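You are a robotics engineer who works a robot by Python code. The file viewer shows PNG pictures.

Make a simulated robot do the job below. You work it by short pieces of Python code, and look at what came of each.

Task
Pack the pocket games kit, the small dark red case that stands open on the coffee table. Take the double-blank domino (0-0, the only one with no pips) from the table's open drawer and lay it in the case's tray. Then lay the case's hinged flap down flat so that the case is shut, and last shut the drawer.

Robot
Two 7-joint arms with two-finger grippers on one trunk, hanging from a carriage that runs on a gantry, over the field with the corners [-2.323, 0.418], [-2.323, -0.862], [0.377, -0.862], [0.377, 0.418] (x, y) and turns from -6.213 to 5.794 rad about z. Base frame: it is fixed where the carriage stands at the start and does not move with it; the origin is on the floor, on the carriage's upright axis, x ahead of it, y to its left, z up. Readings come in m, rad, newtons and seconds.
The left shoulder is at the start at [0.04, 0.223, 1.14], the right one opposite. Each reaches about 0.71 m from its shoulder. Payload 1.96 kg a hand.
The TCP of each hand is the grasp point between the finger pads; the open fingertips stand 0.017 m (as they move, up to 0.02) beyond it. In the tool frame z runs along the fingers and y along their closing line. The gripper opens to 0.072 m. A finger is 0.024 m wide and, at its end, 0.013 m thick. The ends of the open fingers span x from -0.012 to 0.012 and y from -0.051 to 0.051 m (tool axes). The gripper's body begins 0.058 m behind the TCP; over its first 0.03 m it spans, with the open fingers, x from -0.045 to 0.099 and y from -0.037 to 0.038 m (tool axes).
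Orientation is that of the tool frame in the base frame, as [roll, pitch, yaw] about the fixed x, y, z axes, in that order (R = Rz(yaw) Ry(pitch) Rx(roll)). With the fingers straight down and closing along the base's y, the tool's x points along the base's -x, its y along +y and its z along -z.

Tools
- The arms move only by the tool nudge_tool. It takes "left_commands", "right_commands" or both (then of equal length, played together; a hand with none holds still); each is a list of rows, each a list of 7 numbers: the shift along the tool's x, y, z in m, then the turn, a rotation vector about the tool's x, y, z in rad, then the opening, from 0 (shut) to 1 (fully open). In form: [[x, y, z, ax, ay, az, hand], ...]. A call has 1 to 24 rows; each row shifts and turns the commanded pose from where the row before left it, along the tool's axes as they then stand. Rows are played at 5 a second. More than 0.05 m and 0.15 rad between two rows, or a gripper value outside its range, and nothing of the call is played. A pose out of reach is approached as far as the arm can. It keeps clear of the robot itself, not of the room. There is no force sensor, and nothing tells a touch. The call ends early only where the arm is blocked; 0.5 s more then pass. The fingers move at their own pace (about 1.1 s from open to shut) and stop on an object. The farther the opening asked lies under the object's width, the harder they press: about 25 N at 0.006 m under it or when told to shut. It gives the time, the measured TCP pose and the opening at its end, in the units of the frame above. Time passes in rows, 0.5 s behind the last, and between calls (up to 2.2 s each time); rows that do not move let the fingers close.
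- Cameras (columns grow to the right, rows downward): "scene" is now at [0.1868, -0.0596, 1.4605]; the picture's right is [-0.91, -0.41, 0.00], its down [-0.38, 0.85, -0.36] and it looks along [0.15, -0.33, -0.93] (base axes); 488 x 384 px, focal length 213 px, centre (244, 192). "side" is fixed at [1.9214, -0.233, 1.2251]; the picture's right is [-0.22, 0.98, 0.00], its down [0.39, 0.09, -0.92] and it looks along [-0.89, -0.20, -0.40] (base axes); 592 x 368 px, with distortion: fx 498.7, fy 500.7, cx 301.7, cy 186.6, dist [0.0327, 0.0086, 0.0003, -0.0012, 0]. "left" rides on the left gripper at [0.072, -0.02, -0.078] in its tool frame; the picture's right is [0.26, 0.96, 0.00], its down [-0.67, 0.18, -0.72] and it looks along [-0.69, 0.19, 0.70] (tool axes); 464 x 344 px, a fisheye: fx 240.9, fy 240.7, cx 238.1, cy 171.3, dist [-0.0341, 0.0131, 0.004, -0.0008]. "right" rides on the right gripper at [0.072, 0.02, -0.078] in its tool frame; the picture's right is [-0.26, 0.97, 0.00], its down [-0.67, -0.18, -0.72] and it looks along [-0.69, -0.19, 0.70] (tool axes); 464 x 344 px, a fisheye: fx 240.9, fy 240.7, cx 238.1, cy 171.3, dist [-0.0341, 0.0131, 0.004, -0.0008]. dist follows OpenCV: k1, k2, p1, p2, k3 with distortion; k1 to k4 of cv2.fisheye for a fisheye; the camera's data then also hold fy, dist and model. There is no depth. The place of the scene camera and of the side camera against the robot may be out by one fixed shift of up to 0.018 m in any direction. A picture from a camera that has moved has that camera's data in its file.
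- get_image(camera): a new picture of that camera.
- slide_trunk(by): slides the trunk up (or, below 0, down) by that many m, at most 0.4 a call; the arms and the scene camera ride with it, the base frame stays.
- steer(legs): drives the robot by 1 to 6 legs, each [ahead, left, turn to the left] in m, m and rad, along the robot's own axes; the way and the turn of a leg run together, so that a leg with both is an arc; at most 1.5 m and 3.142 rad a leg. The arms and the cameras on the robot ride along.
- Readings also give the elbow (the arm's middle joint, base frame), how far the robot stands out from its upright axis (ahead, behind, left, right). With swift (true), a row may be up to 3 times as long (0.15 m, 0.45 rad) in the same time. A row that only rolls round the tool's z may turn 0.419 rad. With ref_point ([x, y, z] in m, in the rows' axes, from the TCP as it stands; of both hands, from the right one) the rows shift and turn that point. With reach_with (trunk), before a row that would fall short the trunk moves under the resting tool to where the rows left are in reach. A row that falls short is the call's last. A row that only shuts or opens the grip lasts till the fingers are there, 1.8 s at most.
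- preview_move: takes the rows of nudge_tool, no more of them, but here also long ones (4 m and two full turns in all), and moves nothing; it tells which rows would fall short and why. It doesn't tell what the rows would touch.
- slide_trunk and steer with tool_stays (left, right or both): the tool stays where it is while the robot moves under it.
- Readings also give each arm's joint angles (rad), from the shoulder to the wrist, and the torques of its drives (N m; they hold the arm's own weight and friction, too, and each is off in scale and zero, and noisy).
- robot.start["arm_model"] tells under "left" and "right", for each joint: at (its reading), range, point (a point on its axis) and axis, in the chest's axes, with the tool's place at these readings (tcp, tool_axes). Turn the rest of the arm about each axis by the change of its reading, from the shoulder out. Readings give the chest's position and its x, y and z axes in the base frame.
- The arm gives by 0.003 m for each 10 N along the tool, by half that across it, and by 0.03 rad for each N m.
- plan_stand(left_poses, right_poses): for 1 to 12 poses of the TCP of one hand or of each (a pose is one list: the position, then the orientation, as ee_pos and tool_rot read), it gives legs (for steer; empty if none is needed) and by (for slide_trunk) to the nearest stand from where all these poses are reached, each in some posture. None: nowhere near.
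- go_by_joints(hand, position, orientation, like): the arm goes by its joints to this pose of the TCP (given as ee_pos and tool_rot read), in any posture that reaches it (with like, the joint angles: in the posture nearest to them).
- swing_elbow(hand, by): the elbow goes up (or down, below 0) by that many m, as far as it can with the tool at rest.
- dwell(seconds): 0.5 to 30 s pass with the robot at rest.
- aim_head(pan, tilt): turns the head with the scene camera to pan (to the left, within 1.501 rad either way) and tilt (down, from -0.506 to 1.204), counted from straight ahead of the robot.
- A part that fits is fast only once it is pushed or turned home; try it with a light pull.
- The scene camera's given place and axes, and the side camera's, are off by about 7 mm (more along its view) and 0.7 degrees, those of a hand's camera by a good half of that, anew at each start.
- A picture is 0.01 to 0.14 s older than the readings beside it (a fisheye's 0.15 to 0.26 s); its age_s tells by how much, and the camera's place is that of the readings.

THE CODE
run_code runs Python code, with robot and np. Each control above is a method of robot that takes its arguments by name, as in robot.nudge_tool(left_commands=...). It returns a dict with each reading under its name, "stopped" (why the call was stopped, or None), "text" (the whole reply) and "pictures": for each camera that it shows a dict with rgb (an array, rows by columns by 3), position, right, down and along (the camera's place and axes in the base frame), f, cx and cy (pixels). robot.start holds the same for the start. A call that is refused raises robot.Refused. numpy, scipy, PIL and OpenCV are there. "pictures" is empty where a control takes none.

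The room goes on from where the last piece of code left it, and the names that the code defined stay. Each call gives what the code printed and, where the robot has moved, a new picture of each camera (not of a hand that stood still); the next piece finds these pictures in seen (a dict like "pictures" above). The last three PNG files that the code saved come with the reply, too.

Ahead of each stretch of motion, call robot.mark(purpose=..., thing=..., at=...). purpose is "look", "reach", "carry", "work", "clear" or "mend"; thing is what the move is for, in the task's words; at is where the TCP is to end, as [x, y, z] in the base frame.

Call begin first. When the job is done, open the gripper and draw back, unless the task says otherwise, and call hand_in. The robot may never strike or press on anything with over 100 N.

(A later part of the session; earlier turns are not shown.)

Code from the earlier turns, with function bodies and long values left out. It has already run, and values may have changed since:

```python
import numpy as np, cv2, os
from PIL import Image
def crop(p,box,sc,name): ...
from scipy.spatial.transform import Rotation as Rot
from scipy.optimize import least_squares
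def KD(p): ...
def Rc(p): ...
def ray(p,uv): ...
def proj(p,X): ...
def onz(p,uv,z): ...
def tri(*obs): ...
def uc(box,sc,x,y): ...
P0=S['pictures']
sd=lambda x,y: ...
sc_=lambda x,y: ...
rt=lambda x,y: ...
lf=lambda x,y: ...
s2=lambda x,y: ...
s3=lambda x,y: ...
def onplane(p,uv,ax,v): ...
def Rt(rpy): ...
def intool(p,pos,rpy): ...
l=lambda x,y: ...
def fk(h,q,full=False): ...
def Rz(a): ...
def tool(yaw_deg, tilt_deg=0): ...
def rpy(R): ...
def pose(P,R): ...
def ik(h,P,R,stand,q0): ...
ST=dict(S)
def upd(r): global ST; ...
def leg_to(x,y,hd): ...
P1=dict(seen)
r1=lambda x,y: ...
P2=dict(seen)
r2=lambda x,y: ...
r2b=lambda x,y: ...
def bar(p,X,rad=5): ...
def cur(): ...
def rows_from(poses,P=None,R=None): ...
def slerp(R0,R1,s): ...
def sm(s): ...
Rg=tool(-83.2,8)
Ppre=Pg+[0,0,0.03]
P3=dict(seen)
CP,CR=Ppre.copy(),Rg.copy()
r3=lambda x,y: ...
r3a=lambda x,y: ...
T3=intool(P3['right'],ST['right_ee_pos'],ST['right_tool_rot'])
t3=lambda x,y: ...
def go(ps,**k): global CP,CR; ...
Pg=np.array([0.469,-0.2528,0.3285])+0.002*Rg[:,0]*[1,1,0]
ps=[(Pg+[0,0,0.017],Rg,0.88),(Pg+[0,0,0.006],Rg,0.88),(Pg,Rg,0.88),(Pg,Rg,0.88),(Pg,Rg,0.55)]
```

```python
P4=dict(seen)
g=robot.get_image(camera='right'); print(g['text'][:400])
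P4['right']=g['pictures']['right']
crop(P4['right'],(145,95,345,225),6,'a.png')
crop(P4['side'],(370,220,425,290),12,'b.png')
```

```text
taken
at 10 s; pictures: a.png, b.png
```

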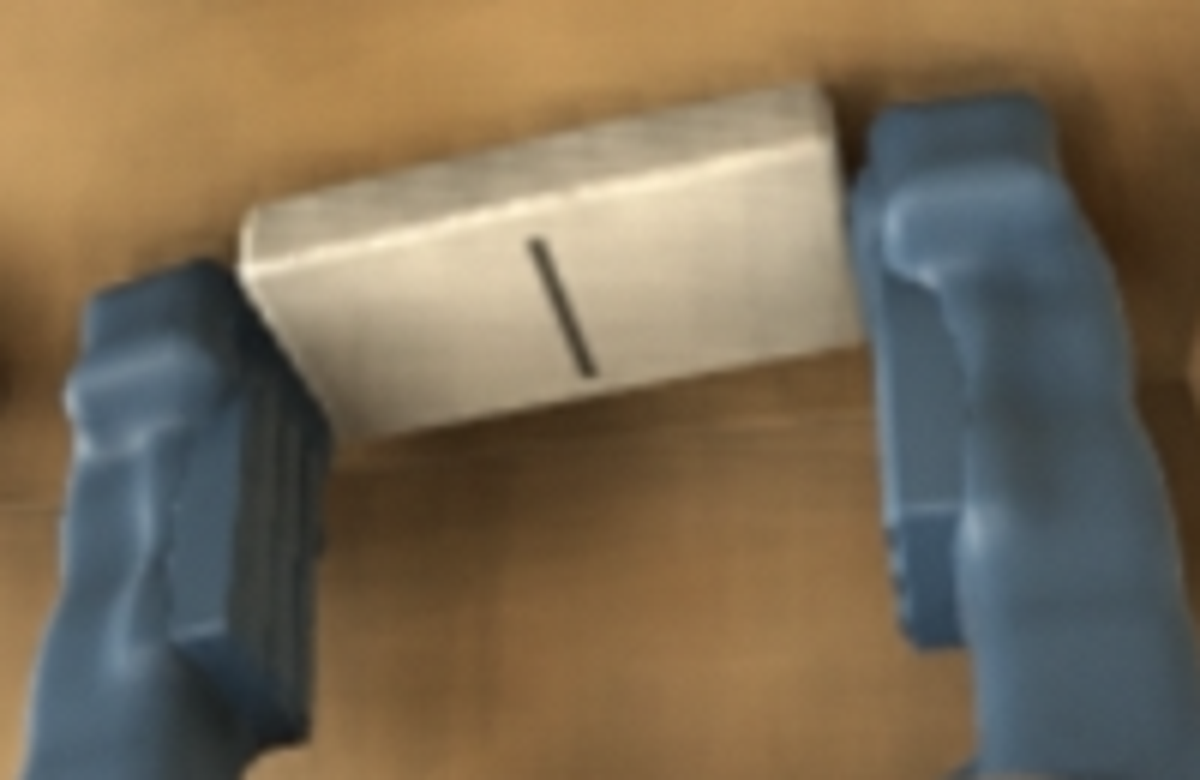

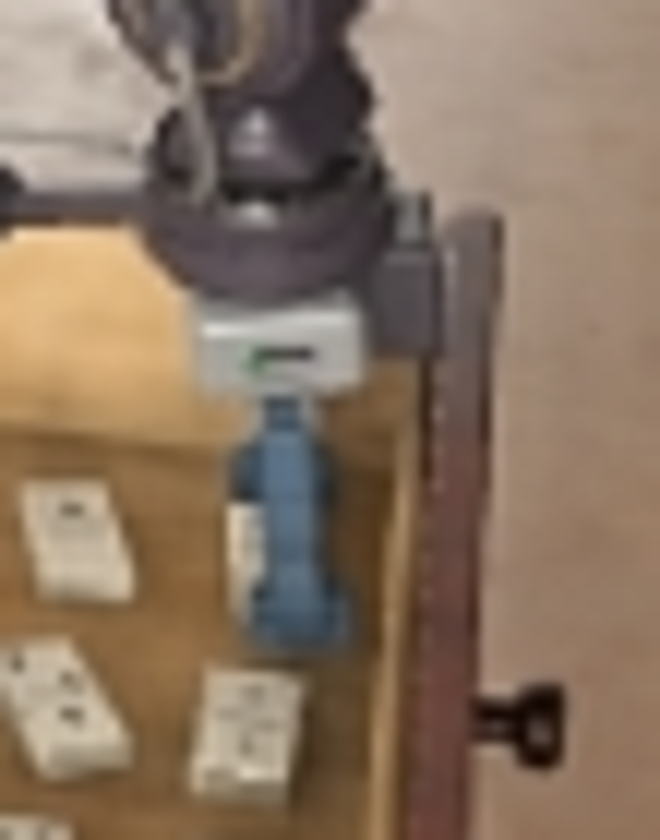

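```python
print({k:v for k,v in g.items() if k!='pictures'})
r4=lambda x,y:(P4['right'],uc((145,95),6,x,y))
print('centre',tri(r4(563,308),r3(553,410)),tri(r4(563,308),r2(475,490)),tri(r4(563,308),r1(524,392)),tri(r4(563,308),rt(648,298)))
Pn,Rn=cur()
for z in (0.314,0.316,0.318):
    C4=np.array([onz(*r4(*a),z) for a in [(833,138),(868,340),(345,445),(240,270)]])
    print(z,C4.mean(0),[np.linalg.norm(C4[i]-C4[(i+1)%4]).round(4) for i in range(4)]); print((C4-Pn)@Rn)
    for th in (0.007,0.008): print('   ',th,[(onz(*r4(*a),z-th)-C4[i]).round(4) for a,i in [((822,85),0),((245,212),3)]])
T4=intool(P4['right'],ST['right_ee_pos'],ST['right_tool_rot']); t4=lambda x,y:(T4,uc((145,95),6,x,y))
print('tip',[onplane(*t4(*a),0,0.0075) for a in [(205,260),(880,112),(90,300),(1040,95)]])
print('wide',[onplane(*t4(*a),0,0.012) for a in [(68,400),(1065,190),(243,385),(885,250),(228,630),(890,515)]])
print('outer',[onplane(*t4(*a),0,0.004) for a in [(1110,280),(1135,400),(1170,500),(1198,700)]])
print(np.abs(P4['right']['rgb'].astype(int)-seen['right']['rgb'].astype(int)).mean())
Image.fromarray(np.clip(np.abs(P4['right']['rgb'].astype(int)-seen['right']['rgb'].astype(int))*4,0,255).astype(np.uint8)).resize((928,688)).save('a.png')
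```

```text
{'stopped': None, 'text': 'taken', 'taken': ''}
centre (array([ 0.469 , -0.2535,  0.3173]), [array([0.2, 0. ]), array([-0.2, -0. ])]) (array([ 0.4699, -0.2527,  0.3171]), [array([-1.4,  1. ]), array([ 0.5, -0.8])]) (array([ 0.4712, -0.2498,  0.3143]), [array([-3.3,  1.1]), array([ 0.8, -0.8])]) (array([ 0.4694, -0.2537,  0.318 ]), [array([-0.5,  0.9]), array([-0.2, -0.2])])
0.314 [ 0.4693 -0.2504  0.314 ] [np.float64(0.024), np.float64(0.0484), np.float64(0.0243), np.float64(0.0478)]
[[ 0.0103  0.0224  0.0136]
 [-0.0134  0.0226  0.0169]
 [-0.0137 -0.0258  0.0169]
 [ 0.0104 -0.0254  0.0136]]
    0.007 [array([-0.0003,  0.0005, -0.007 ]), array([ 0.0004,  0.0001, -0.007 ])]
    0.008 [array([-0.0005,  0.0013, -0.008 ]), array([ 0.0008,  0.001 , -0.008 ])]
0.316 [ 0.4691 -0.2525  0.316 ] [np.float64(0.0234), np.float64(0.0472), np.float64(0.0237), np.float64(0.0466)]
[[ 0.0118  0.0223  0.0114]
 [-0.0113  0.0225  0.0146]
 [-0.0116 -0.0247  0.0146]
 [ 0.0119 -0.0243  0.0114]]
    0.007 [array([-0.0004,  0.0006, -0.007 ]), array([ 0.0005,  0.0002, -0.007 ])]
    0.008 [array([-0.0005,  0.0015, -0.008 ]), array([ 0.0009,  0.0011, -0.008 ])]
0.318 [ 0.4688 -0.2546  0.318 ] [np.float64(0.0228), np.float64(0.046), np.float64(0.0231), np.float64(0.0454)]
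[[ 0.0133  0.0222  0.0092]
 [-0.0092  0.0223  0.0123]
 [-0.0095 -0.0237  0.0123]
 [ 0.0134 -0.0232  0.0091]]
    0.007 [array([-0.0004,  0.0008, -0.007 ]), array([ 0.0005,  0.0004, -0.007 ])]
    0.008 [array([-0.0005,  0.0016, -0.008 ]), array([ 0.0009,  0.0013, -0.008 ])]
tip [array([ 0.0075, -0.0313,  0.0207]), array([0.0075, 0.0268, 0.0202]), array([ 0.0075, -0.0427,  0.0192]), array([0.0075, 0.0397, 0.0184])]
wide [array([ 0.012, -0.037,  0.   ]), array([ 0.012 ,  0.0368, -0.    ]), array([ 0.012 , -0.0214, -0.0029]), array([ 0.012 ,  0.0237, -0.0028]), array([ 0.012 , -0.0188, -0.0252]), array([ 0.012 ,  0.0202, -0.0252])]
outer [array([ 0.004 ,  0.0396, -0.0008]), array([ 0.004 ,  0.0379, -0.0127]), array([ 0.004 ,  0.0377, -0.0214]), array([ 0.004 ,  0.0354, -0.0357])]
4.098473837209302
at 10 s; pictures: a.png
```

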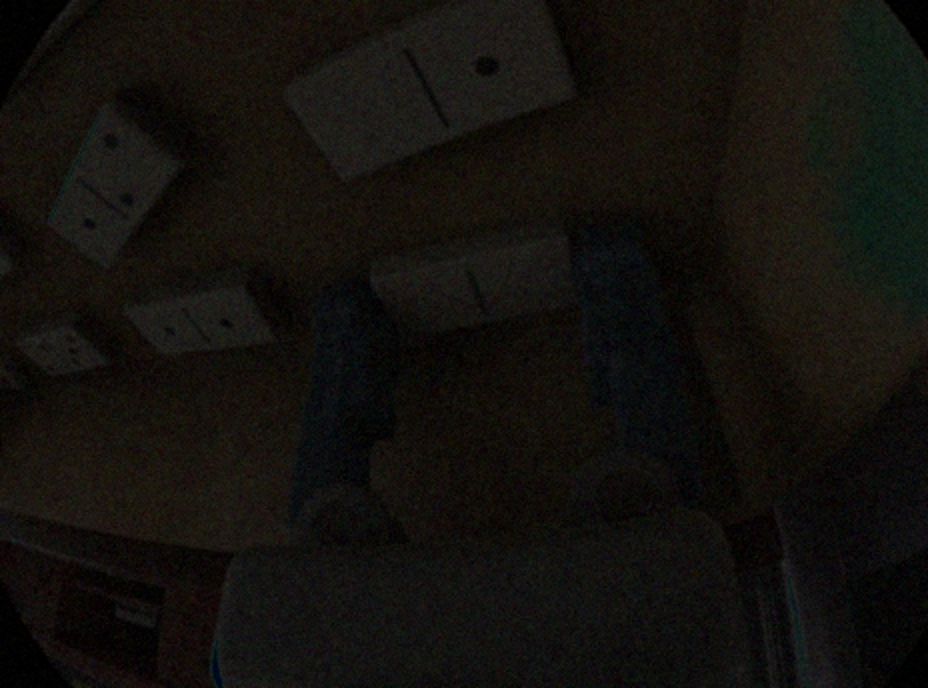

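```python
r=upd(robot.dwell(seconds=0.5))
```

```text
stopped None t 10.9
  right_ee_pos [0.4682, -0.2542, 0.3289]
  right_tool_rot [3.141, 0.138, -1.45]
  right_gripper_width 0.0501
  right_joint angles [0.717, 0.019, -0.166, 0.789, -0.194, 0.199, -0.517]
  right_joint torques [8.73, 2.17, -1.37, -0.5, -0.17, 0.07, 0.04]
  right_elbow [0.4505, -0.2774, 0.7715]
  robot x, y, heading [0.1536, -0.3368, 1.081]
  chest position [0.155, -0.3352, 0.9851]
at 11 s; pictures: scene, side
```

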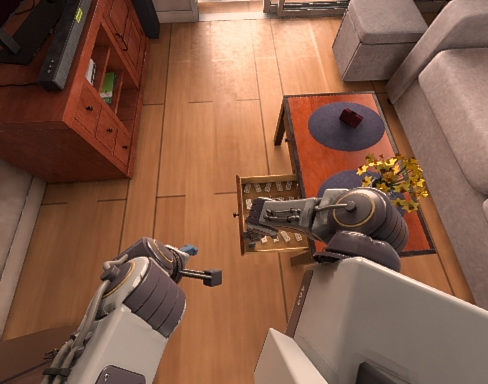

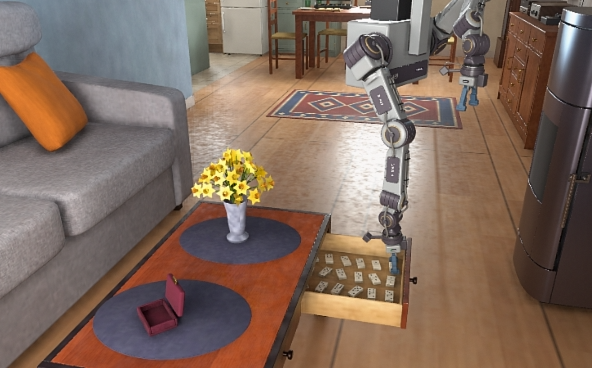

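```python
from scipy import ndimage as ndi
def blobs(p,zz=0.316):
    g=cv2.cvtColor(p['rgb'],cv2.COLOR_RGB2GRAY).astype(np.float32)
    out=[]
    # rectify onto the plane
    res=0.0005; xs=np.arange(0.42,0.68,res); ys=np.arange(-0.44,-0.225,res)
    X,Y=np.meshgrid(xs,ys); uv=proj(p,np.c_[X.ravel(),Y.ravel(),np.full(X.size,zz)]).reshape(X.shape+(2,)).astype(np.float32)
    im=cv2.remap(p['rgb'],uv[...,0],uv[...,1],cv2.INTER_CUBIC)
    return im,xs,ys
ims=[blobs(p['right'])[0] for p in (P1,P2,P3,P4)]
Image.fromarray(np.vstack([np.hstack(ims[:2]),np.hstack(ims[2:])])).save('a.png')
```

```text
at 11 s; pictures: a.png
```

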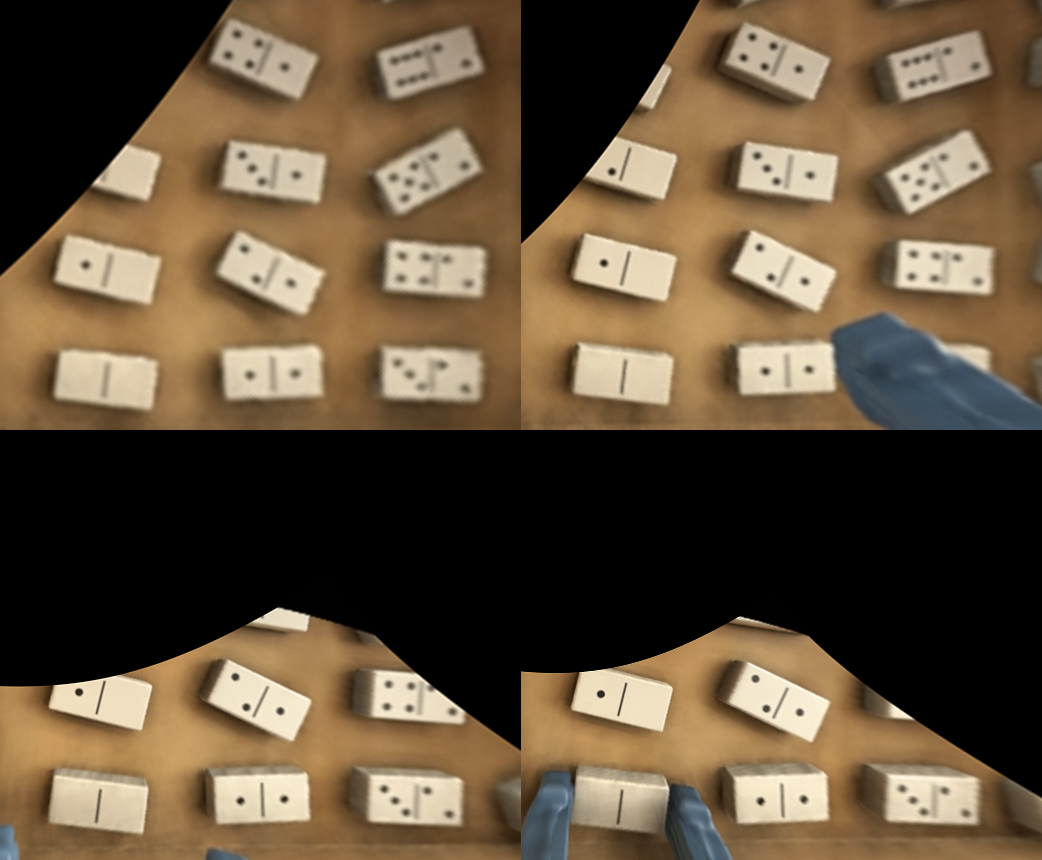

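```python
feat={'01':[(86,265),(604,263),(79,692),(601,694)],
'11a':[(250,375),(765,371),(240,801),(760,801)],'11b':[(295,373),(809,369),(284,799),(804,799)],
'21a':[(244,249),(759,247),(235,677),(755,679)],'21b':[(256,279),(771,277),(246,707),(766,708)],'21c':[(291,283),(805,281),(280,711),(800,712)],
'32a':[(398,363),None,(384,789),(903,789)],'32b':[(465,388),None,(450,814),(965,813)],
'42a':[(402,256),(913,254),(388,685),None],'42b':[(401,278),(912,276),(387,706),None],
'41a':[(237,34),(753,36),None,None],'41b':[(284,67),(798,69),None,None],'31':[(296,175),(810,175),None,None],'62':[(465,63),(975,66),None,None]}
pics=[P1['right'],P2['right'],P3['right'],P4['right']]
H,W=ims[0].shape[:2]; offs=[(0,0),(W,0),(0,H),(W,H)]
obs=[]
for j,(k,v) in enumerate(feat.items()):
    for i,a in enumerate(v):
        if a is None: continue
        x,y=a[0]-offs[i][0],a[1]-offs[i][1]
        g=cv2.cvtColor(ims[i],cv2.COLOR_RGB2GRAY).astype(float)[y-6:y+7,x-6:x+7]
        w=np.clip((g.max()+g.min())/2-g,0,None); cy,cx=ndi.center_of_mass(w)
        X=[0.42+(x-6+cx)*0.0005,-0.44+(y-6+cy)*0.0005,0.316]
        obs.append((i,j,proj(pics[i],X)[0],X))
pics.append(P0['right']); names=list(feat)
obs+= [(4,names.index('11a'),rt(676,430)[1],None),(4,names.index('11b'),rt(683,468)[1],None),(4,names.index('21b'),rt(552,463)[1],None),(4,names.index('21c'),rt(567,487)[1],None),(4,names.index('31'),rt(432,506)[1],None)]
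X0=np.array([[o[3] for o in obs if o[1]==j][0][:2] for j in range(len(feat))])
def adj(p,m,n=np.zeros(6)):
    R=Rc(p); q=dict(p); q['position']=p['position']+R@m[:3]+n[:3]
    R=Rot.from_rotvec(n[3:]).as_matrix()@R@Rot.from_rotvec(m[3:6]).as_matrix()
    q['right'],q['down'],q['along']=R.T; return q
def f(x):
    m=x[:6]; n=x[6:36].reshape(5,6); z=x[36]; X=x[37:].reshape(-1,2)
    cs=[adj(pics[i],m,n[i]) for i in range(5)]
    e=[(proj(cs[i],[*X[j],z])[0]-uv)/0.3 for i,j,uv,_ in obs]
    return np.r_[np.ravel(e),m[:3]/0.0025,m[3:]/0.005,(n[:,:3]/0.0006).ravel(),(n[:,3:]/0.0015).ravel()]
s=least_squares(f,np.r_[np.zeros(36),0.316,X0.ravel()],x_scale=0.001)
sd_=np.sqrt(np.diag(np.linalg.inv(s.jac.T@s.jac)))
print('mount',s.x[:6],sd_[:6],'z',s.x[36],sd_[36],'cost',s.cost,len(obs)); print(s.x[6:36].reshape(5,6))
MR=s.x[:6].copy()
c4=adj(pics[3],MR,s.x[24:30]); 
C4=np.array([onz(c4,r4(*a)[1],s.x[36]) for a in [(833,138),(868,340),(345,445),(240,270)]])
print([np.linalg.norm(C4[i]-C4[(i+1)%4]).round(4) for i in range(4)]); print((C4-Pn-s.x[24:27])@Rn)
T4a=adj(T4,MR); print('tip',[onplane(T4a,t4(*a)[1],0,0.0075) for a in [(205,260),(880,112),(90,300),(1040,95)]])
```

```text
mount [-0.0011 -0.0034 -0.0041  0.0006 -0.0017 -0.0029] [0.0013 0.002  0.0018 0.0023 0.0035 0.0032] z 0.3119327466358394 0.002512178653148692 cost 19.173983021621694 49
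[[-0.0003  0.     -0.0003  0.0001  0.0011  0.0004]
 [-0.      0.0001  0.0011  0.0003 -0.0013  0.0002]
 [ 0.0004  0.0006 -0.0002  0.0002  0.0002 -0.0011]
 [-0.     -0.0006 -0.0004 -0.0002 -0.0004  0.0002]
 [-0.      0.     -0.0002  0.0001  0.0006  0.0003]]
[np.float64(0.0243), np.float64(0.0492), np.float64(0.0246), np.float64(0.0486)]
[[ 0.0149  0.0226  0.0147]
 [-0.0091  0.0228  0.018 ]
 [-0.0096 -0.0264  0.0181]
 [ 0.0148 -0.026   0.0147]]
tip [array([ 0.0075, -0.0355,  0.0285]), array([0.0075, 0.0277, 0.0282]), array([ 0.0075, -0.0478,  0.0269]), array([0.0075, 0.0417, 0.0264])]
at 11 s; pictures: none, as the robot has not moved
```

```python
robot.mark(purpose='carry',thing='double-blank domino',at=[float(v) for v in Pg+[0,0,0.10]])
ps=[(Pg+[0,0,dz],Rg,0.55) for dz in (0.003,0.012,0.03,0.055,0.08,0.10)]
r=go(ps)
```

```text
stopped None t 12.7
  right_ee_pos [0.47, -0.2554, 0.4265]
  right_tool_rot [-3.14, 0.14, -1.45]
  right_gripper_width 0.0501
  right_joint angles [1.169, -0.04, -0.204, 1.545, -0.269, 0.492, -0.595]
  right_joint torques [10.97, 1.13, -2.11, 1.2, -0.28, 0.1, 0.0]
  right_elbow [0.4746, -0.2019, 0.8579]
  robot x, y, heading [0.1536, -0.3368, 1.081]
  chest position [0.155, -0.3352, 0.9851]
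  err [ 0.0008 -0.0006 -0.002 ] [ 0.0013 -0.0004 -0.0021]
at 13 s; pictures: scene, right, side
```

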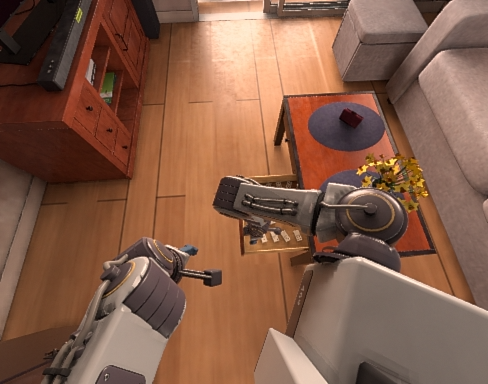

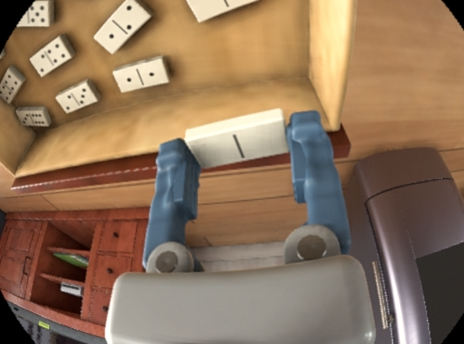

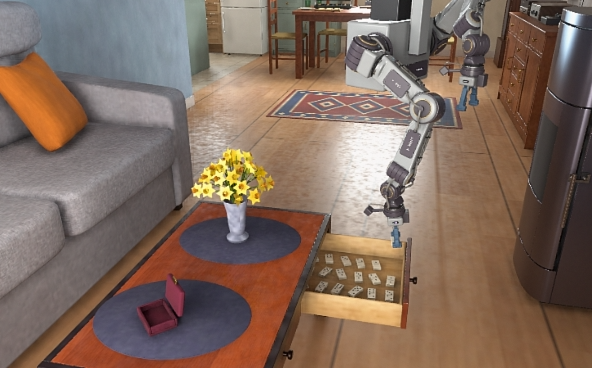

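```python
P5=dict(seen)
Rp=tool(-43.4,8)
stand=np.array([0.375,-0.72]); xy=np.array(ST['robot x, y, heading'][:2]); dz=0.115
sh=np.r_[xy-stand,dz]
Pabove=np.array([1.008,-0.805,0.565])+sh; Pdown=np.array([1.016,-0.813,0.44])+sh
def bez(pts,s):
    pts=[np.array(p,float) for p in pts]
    while len(pts)>1: pts=[a+(b-a)*s for a,b in zip(pts[:-1],pts[1:])]
    return pts[0]
n=15; ps=[]
for i in range(1,n+1):
    s=i/n; e=0.5*s+0.5*sm(s)
    ps.append((bez([CP,CP+[0.04,0,0.17],Pabove+[-0.1,0.05,0.0],Pabove],e),slerp(CR,Rp,e),0.55))
rows=rows_from(ps,CP,CR); print(Pabove,np.abs(np.linalg.norm(np.array(rows)[:,:3],axis=1)).max())
print(robot.preview_move(right_commands=rows+rows_from([(Pdown,Rp,0.55)],Pabove,Rp)))
```

```text
[ 0.7866 -0.4218  0.68  ] 0.0412142939666558
{'stopped': None, 'text': 'every row is in reach', 'every row is in reach': '', 'pictures': {}}
at 13 s; pictures: scene, side
```

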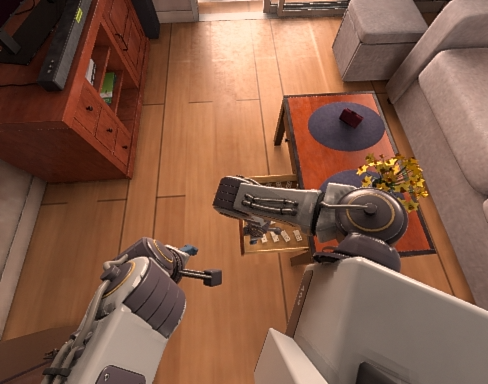

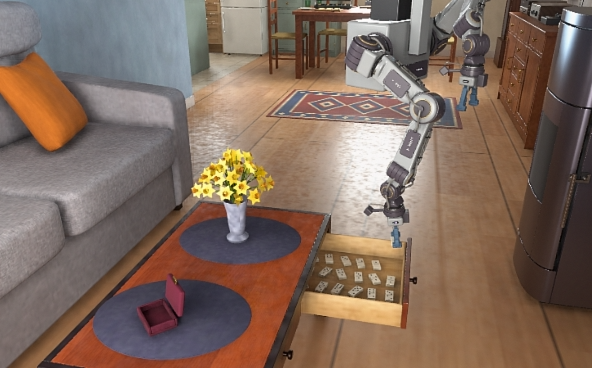

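```python
robot.mark(purpose='carry',thing='double-blank domino',at=[1.008,-0.805,0.68])
r=go(ps)
if r['stopped'] is None and r['right_gripper_width']>0.045:
    L=leg_to(0.375,-0.72,ST['robot x, y, heading'][2]); print(L)
    r=upd(robot.steer(legs=[L])); print(r['text'])
```

```text
stopped None t 16.4
  right_ee_pos [0.7864, -0.421, 0.679]
  right_tool_rot [-3.14, 0.141, -0.756]
  right_gripper_width 0.0501
  right_joint angles [1.756, 0.836, -1.052, 1.091, -1.173, -0.417, -1.681]
  right_joint torques [8.22, -1.18, -5.23, -2.4, -0.24, 0.04, 0.0]
  right_elbow [0.6301, -0.3636, 0.9985]
  robot x, y, heading [0.1536, -0.3368, 1.081]
  chest position [0.155, -0.3352, 0.9851]
  err [-0.0002  0.0008 -0.001 ] [ 0.0014 -0.0014 -0.0015]
[-0.23398989338813894, -0.37564468556364183, 0.0]
stopped None t 19.4
  right_ee_pos [1.0061, -0.8044, 0.68]
  right_tool_rot [-3.139, 0.141, -0.756]
  right_gripper_width 0.0501
  right_joint angles [1.758, 0.834, -1.056, 1.096, -1.173, -0.414, -1.682]
  right_joint torques [9.06, -1.35, -5.31, -2.54, -0.41, -0.09, 0.02]
  right_elbow [0.8515, -0.7439, 1.0025]
  robot x, y, heading [0.3744, -0.7179, 1.088]
  chest position [0.3759, -0.7165, 0.9858]
time_s: 19.4
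left_ee_pos: [0.5491, -0.4582, 0.8441]
left_tool_rot: [-3.14, -0.001, -2.059]
left_gripper_width: 0.0722
left_joint angles: [2.447, -0.155, 1.019, 1.78, 0.691, -0.71, 0.445]
left_joint torques: [10.61, 4.94, 2.45, -4.32, -0.14, -0.06, 0.04]
left_elbow: [0.3339, -0.4526, 1.1702]
right_ee_pos: [1.0061, -0.8044, 0.68]
right_tool_rot: [-3.139, 0.141, -0.756]
right_gripper_width: 0.0501
right_joint angles: [1.758, 0.834, -1.056, 1.096, -1.173, -0.414, -1.682]
right_joint torques: [9.06, -1.35, -5.31, -2.54, -0.41, -0.09, 0.02]
right_elbow: [0.8515, -0.7439, 1.0025]
trunk travel left (down, up): [-0.309, 0.531]
robot x, y, heading: [0.3744, -0.7179, 1.088]
stands out: [0.357, 0.094, 0.281, 0.7]
chest position: [0.3759, -0.7165, 0.9858]
chest axes: [[0.4679, 0.8838, -0.0001], [-0.8838, 0.4679, -0.0002], [-0.0001, 0.0002, 1.0]]
head pan, tilt: [-1.148, 1.201]
at 19 s; pictures: scene, right, left, side
```

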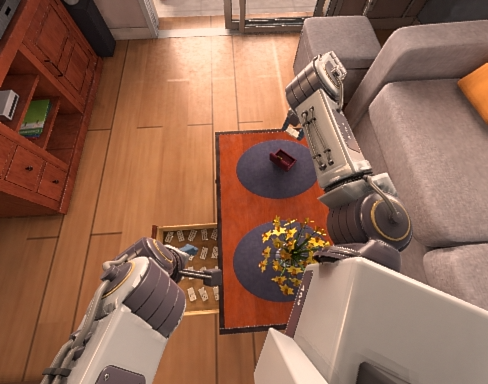

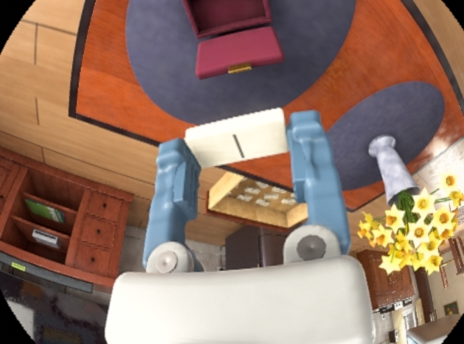

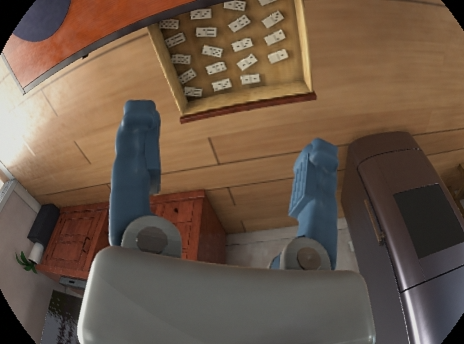

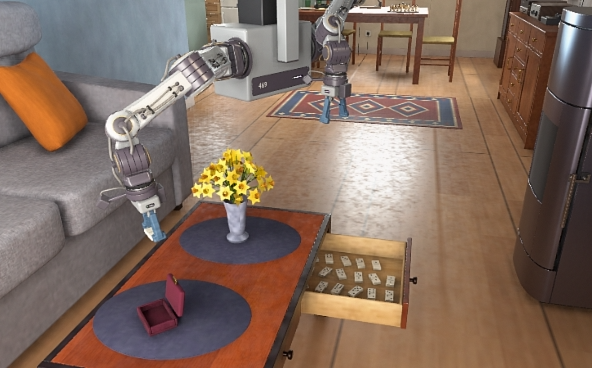

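```python
P6=dict(seen); ST6=ST
robot.mark(purpose='carry',thing='double-blank domino',at=[1.006,-0.804,0.565])
r=upd(robot.slide_trunk(by=-0.115))
```

```text
stopped None t 21.4
  right_ee_pos [1.006, -0.8027, 0.5656]
  right_tool_rot [-3.137, 0.14, -0.755]
  right_gripper_width 0.0501
  right_joint angles [1.756, 0.834, -1.052, 1.098, -1.171, -0.414, -1.684]
  right_joint torques [8.31, -1.27, -5.37, -2.38, -0.26, -0.05, 0.03]
  right_elbow [0.8465, -0.7459, 0.887]
  robot x, y, heading [0.3746, -0.7182, 1.088]
  chest position [0.3757, -0.7178, 0.8742]
at 21 s; pictures: scene, right, left, side
```

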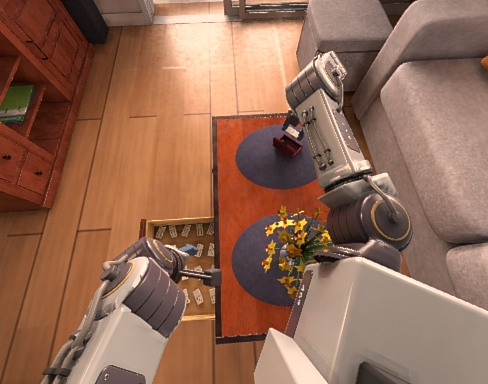

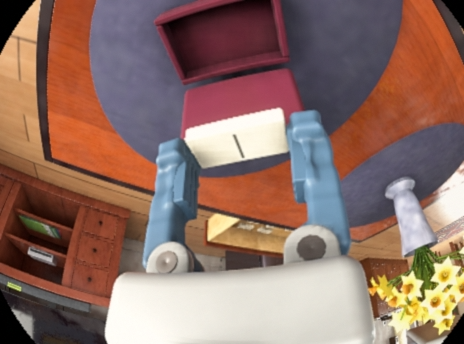

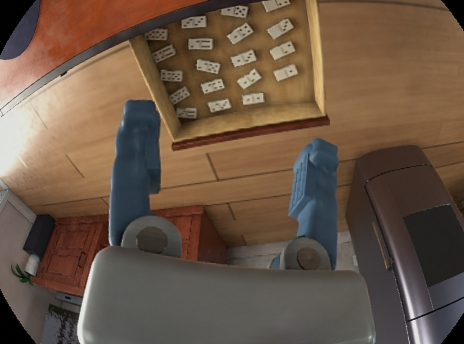

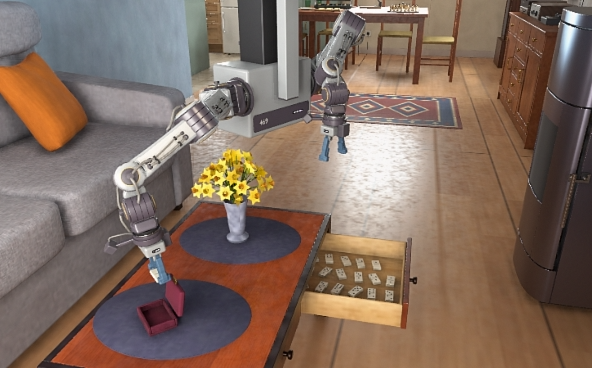

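```python
P7=dict(seen); ST7=ST
def cropg(p,box,sc,name,gam=0.6):
    im=Image.fromarray((255*(p['rgb']/255.)**gam).astype(np.uint8)).crop(box)
    im=im.resize((im.width*sc,im.height*sc),Image.BICUBIC); im.save(name)
cropg(P7['right'],(145,0,315,145),7,'a.png')
cropg(P6['right'],(175,0,295,90),9,'b.png')
cropg(P7['side'],(125,245,205,345),10,'c.png',0.7)
```

```text
at 21 s; pictures: a.png, b.png, c.png
```

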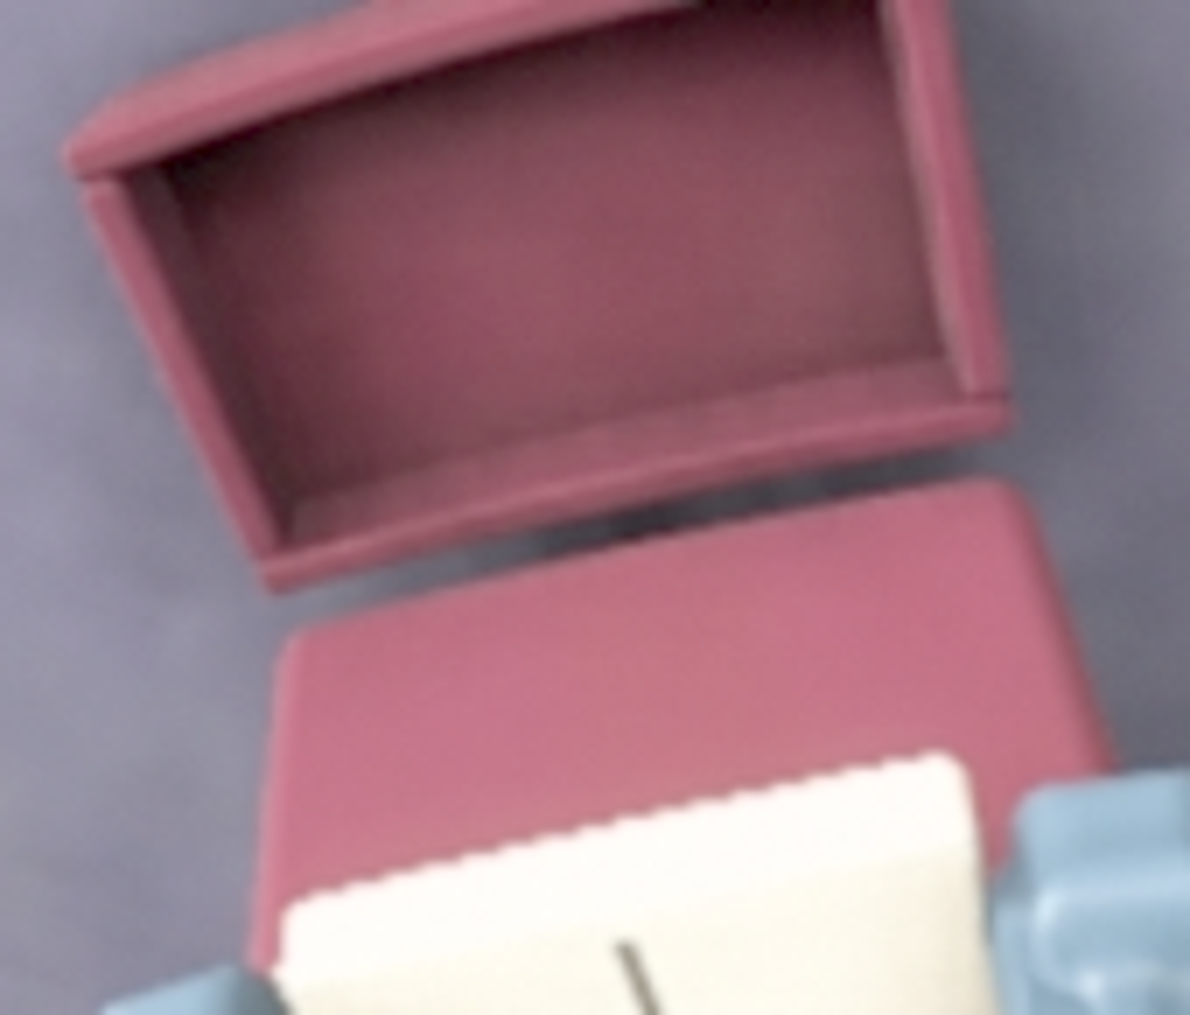

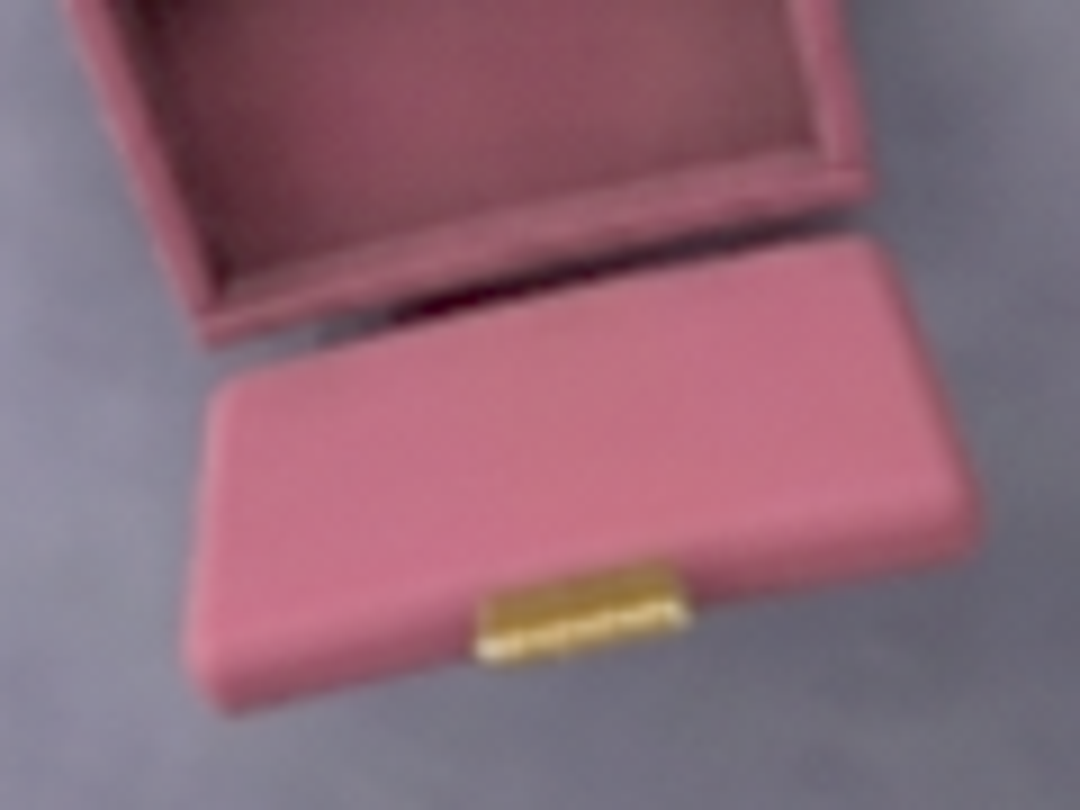

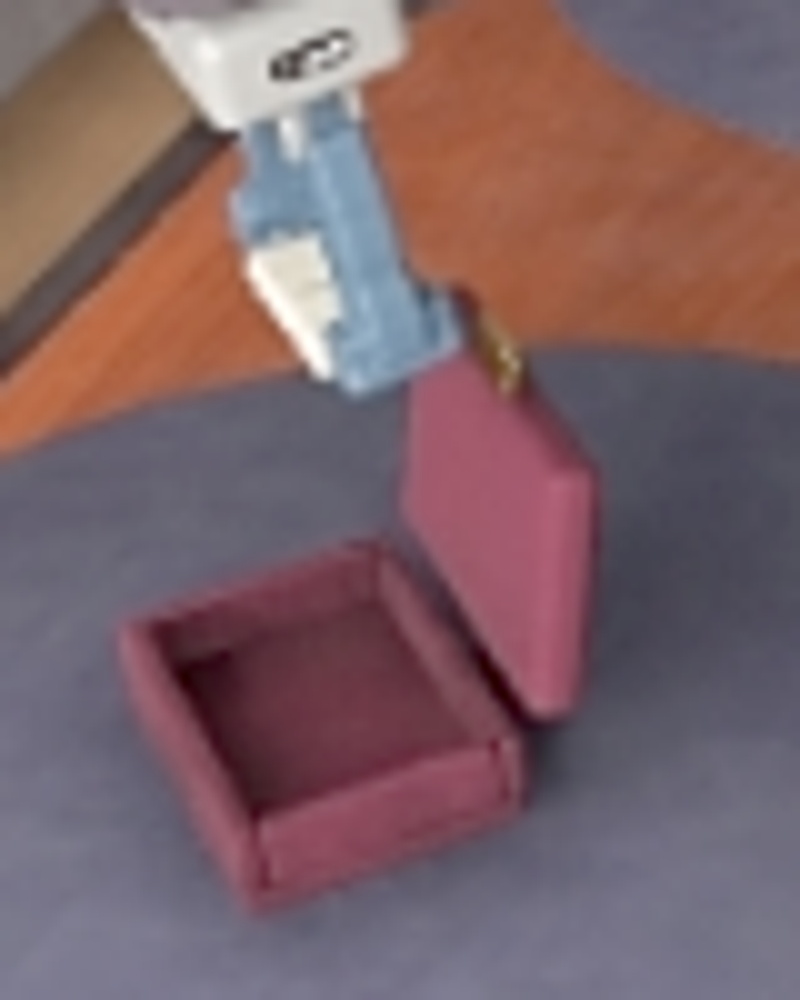

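```python
r7=lambda x,y:('7',uc((145,0),7,x,y)); r6=lambda x,y:('6',uc((175,0),9,x,y)); sA=lambda x,y:('s',uc((125,265),12,x,y))
names_=['cx','cy','yaw','a','b','w','zr','zf','zb','fn0','fz0','ang','L','t']
x0=np.array([1.01,-0.807,np.radians(46.6),0.048,0.034,0.005,0.44,0.425,0.42,-0.045,0.445,np.radians(97),0.07,0.011])
def cpts(x):
    cx,cy,yaw,a,b,w,zr,zf,zb,fn0,fz0,ang,L,t=x[:14]
    u=np.array([np.cos(yaw),np.sin(yaw),0]); n=np.array([np.sin(yaw),-np.cos(yaw),0]); c=np.array([cx,cy,0]); Z=np.array([0,0,1.])
    Pt=lambda uu,nn,zz:c+uu*u+nn*n+zz*Z
    d=np.cos(ang)*n+np.sin(ang)*Z; o=-np.sin(ang)*n+np.cos(ang)*Z
    F=lambda uu,l,tt:Pt(uu,fn0,fz0)+l*d+tt*o
    return dict(A=Pt(a,b,zr),B=Pt(a,-b,zr),C=Pt(-a,-b,zr),D=Pt(-a,b,zr),Ai=Pt(a-w,b-w,zr),Bi=Pt(a-w,w-b,zr),Ci=Pt(w-a,w-b,zr),Di=Pt(w-a,b-w,zr),
      Bf=Pt(a-w,w-b,zf),Cf=Pt(w-a,w-b,zf),Ab=Pt(a,b,zb),Bb=Pt(a,-b,zb),
      f1=F(a,0,0),f2=F(-a,0,0),f3=F(a,L,0),f4=F(-a,L,0),f5=F(a,L,t),f6=F(-a,L,t),f7=F(a,0,t),f8=F(-a,0,t))
O=[('A',r7(58,152)),('B',r7(266,597)),('C',r7(1020,430)),('Ai',r7(118,178)),('Bi',r7(280,553)),('Ci',r7(972,400)),('Bf',r7(292,498)),('Cf',r7(940,352)),('Ab',r7(122,92)),
('B',r6(203,350)),('C',r6(880,198)),('Bi',r6(218,312)),('Ci',r6(832,170)),('Bf',r6(235,278)),('Cf',r6(812,148)),
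('A',sA(303,768)),('B',sA(630,645)),('C',sA(458,400)),('D',sA(138,512)),('Cf',sA(448,478)),('Ab',sA(305,860)),('Bb',sA(628,725)),('Di',sA(180,512)),('Bi',sA(590,648)),
('f1',r7(283,635)),('f2',r7(1018,470)),('f1',r6(213,385)),('f2',r6(880,228)),('f5',r6(218,725)),('f6',r6(990,548)),('f3',r6(175,655)),('f4',r6(978,478)),
('f1',sA(640,628)),('f2',sA(478,370)),('f7',sA(690,618)),('f5',sA(722,318)),('f3',sA(672,335)),('f4',sA(510,108)),('f6',sA(552,92))]
def fitcase(mount):
    cams={'7':adj(P7['right'],mount),'6':adj(P6['right'],mount)}
    def f(x):
        pts=cpts(x); cs=dict(cams); cs['s']=adj(P0['side'],np.zeros(6),np.r_[x[14:17],0,0,0]); cs['6']=adj(cams['6'],np.zeros(6),x[17:23])
        e=[(proj(cs[c],pts[k])[0]-uv)/0.6 for k,(c,uv) in O]
        return np.r_[np.ravel(e),x[14:17]/0.004,x[17:20]/0.001,x[20:23]/0.002]
    s=least_squares(f,np.r_[x0,np.zeros(9)],x_scale=0.001,loss='soft_l1')
    sd_=np.sqrt(np.diag(np.linalg.inv(s.jac.T@s.jac)))
    print({k:(round(v,4),round(e,4)) for k,v,e in zip(names_,s.x,sd_)},s.x[14:17],s.cost,np.degrees(s.x[[2,11]]))
    return s.x
XA=fitcase(np.zeros(6)); XB=fitcase(MR)
sB=lambda x,y:(P7['side'],uc((125,245),10,x,y))
print('domino bar',tri(sB(318,288),(P7['right'],r4(563,308)[1])))
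X,_=tri(sB(318,288),(P7['right'],r4(563,308)[1])); Pn,Rn=cur(); print((X-Pn)@Rn)
```

```text
{'cx': (np.float64(1.0176), np.float64(0.0005)), 'cy': (np.float64(-0.8084), np.float64(0.0009)), 'yaw': (np.float64(0.793), np.float64(0.0035)), 'a': (np.float64(0.0488), np.float64(0.0005)), 'b': (np.float64(0.0335), np.float64(0.0004)), 'w': (np.float64(0.0051), np.float64(0.0003)), 'zr': (np.float64(0.4462), np.float64(0.0022)), 'zf': (np.float64(0.4311), np.float64(0.0026)), 'zb': (np.float64(0.422), np.float64(0.0028)), 'fn0': (np.float64(-0.0383), np.float64(0.0008)), 'fz0': (np.float64(0.4484), np.float64(0.0023)), 'ang': (np.float64(1.731), np.float64(0.0178)), 'L': (np.float64(0.0662), np.float64(0.0013)), 't': (np.float64(0.0112), np.float64(0.0009))} [ 0.0007 -0.0048 -0.    ] 27.194507862319764 [45.4342 99.1764]
{'cx': (np.float64(1.0221), np.float64(0.0005)), 'cy': (np.float64(-0.8124), np.float64(0.0009)), 'yaw': (np.float64(0.7945), np.float64(0.0034)), 'a': (np.float64(0.0486), np.float64(0.0006)), 'b': (np.float64(0.0334), np.float64(0.0005)), 'w': (np.float64(0.0051), np.float64(0.0003)), 'zr': (np.float64(0.4466), np.float64(0.0024)), 'zf': (np.float64(0.4316), np.float64(0.0027)), 'zb': (np.float64(0.4225), np.float64(0.003)), 'fn0': (np.float64(-0.0381), np.float64(0.0008)), 'fz0': (np.float64(0.4488), np.float64(0.0024)), 'ang': (np.float64(1.7314), np.float64(0.0177)), 'L': (np.float64(0.0661), np.float64(0.0013)), 't': (np.float64(0.0112), np.float64(0.0009))} [ 0.0028 -0.0103 -0.0016] 28.030929710170675 [45.5217 99.201 ]
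domino bar (array([ 1.0022, -0.798 ,  0.5502]), [array([ 0.1, -0.1]), array([-0.1, -0.3])])
[-0.0038 -0.0007  0.0161]
at 21 s; pictures: none, as the robot has not moved
```

```python
CP,CR=cur()
yawc=XA[2]; U=np.array([np.cos(yawc),np.sin(yawc),0]); N=np.array([np.sin(yawc),-np.cos(yawc),0]); Zv=np.array([0,0,1.])
Cc=np.array([XA[0],XA[1],0])
Rp=tool(np.degrees(yawc)-90,8)
Ph=Cc+0.004*N+0.478*Zv
n=5; ps=[]
for i in range(1,n+1):
    s=i/n; e=0.4*s+0.6*sm(s); a=min(1,1.5*s)
    ps.append((CP+(Ph-CP)*[a,a,e],slerp(CR,Rp,a),0.55))
print(robot.preview_move(right_commands=rows_from(ps+[(Ph-0.028*Zv,Rp,0.55)],CP,CR))['text'])
robot.mark(purpose='carry',thing='double-blank domino',at=[float(v) for v in Ph-0.023*Zv])
r=go(ps)
```

```text
every row is in reach
stopped None t 23.0
  right_ee_pos [1.0199, -0.8124, 0.4761]
  right_tool_rot [3.142, 0.137, -0.779]
  right_gripper_width 0.0501
  right_joint angles [1.269, 1.061, -0.353, 0.646, -0.929, -0.611, -1.676]
  right_joint torques [6.93, 6.25, -2.75, -3.08, -0.25, -0.02, 0.03]
  right_elbow [0.8465, -0.8012, 0.8123]
  robot x, y, heading [0.3746, -0.7182, 1.088]
  chest position [0.3756, -0.7179, 0.8741]
  err [-0.0006 -0.0012 -0.0019] [0.0006 0.0026 0.0012]
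at 23 s; pictures: scene, right, side
```

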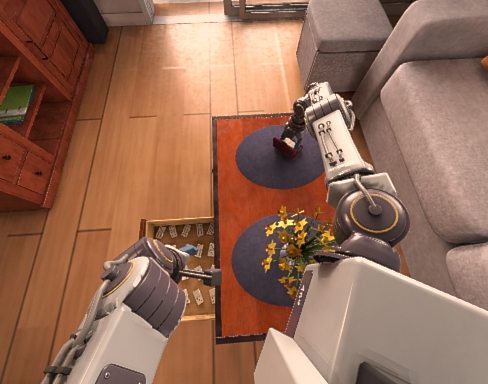

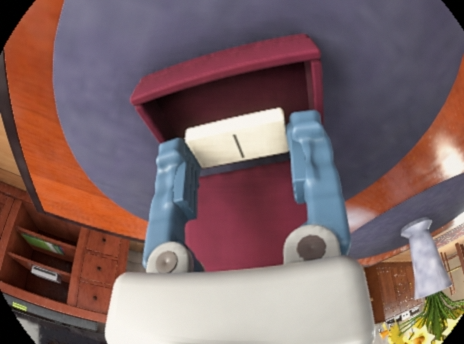

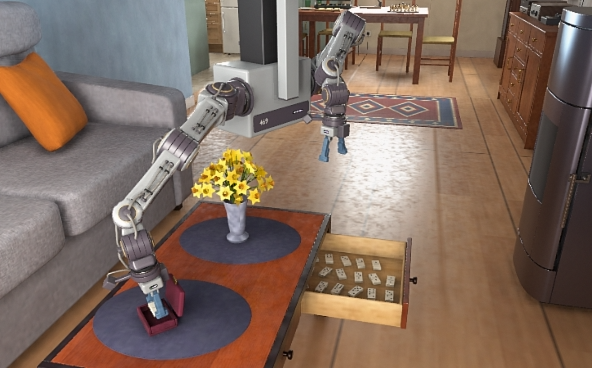

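```python
P8=dict(seen); ST8=ST
cropg(P8['right'],(120,25,360,205),5,'a.png',0.7)
cropg(P8['side'],(125,260,205,345),12,'b.png',0.7)
pts=cpts(XA)
for k in ('A','D','Ai','Di','Ab','B','C','Bi','Ci'):
    uv=proj(P8['right'],pts[k])[0]; print(k,((uv-[120,25]+.5)*5-.5).round())
```

```text
A [ 62. 379.]
D [1021.  130.]
Ai [125. 400.]
Di [973. 184.]
Ab [121. 260.]
B [321. 742.]
C [1032.  603.]
Bi [339. 714.]
Ci [994. 584.]
at 23 s; pictures: a.png, b.png
```

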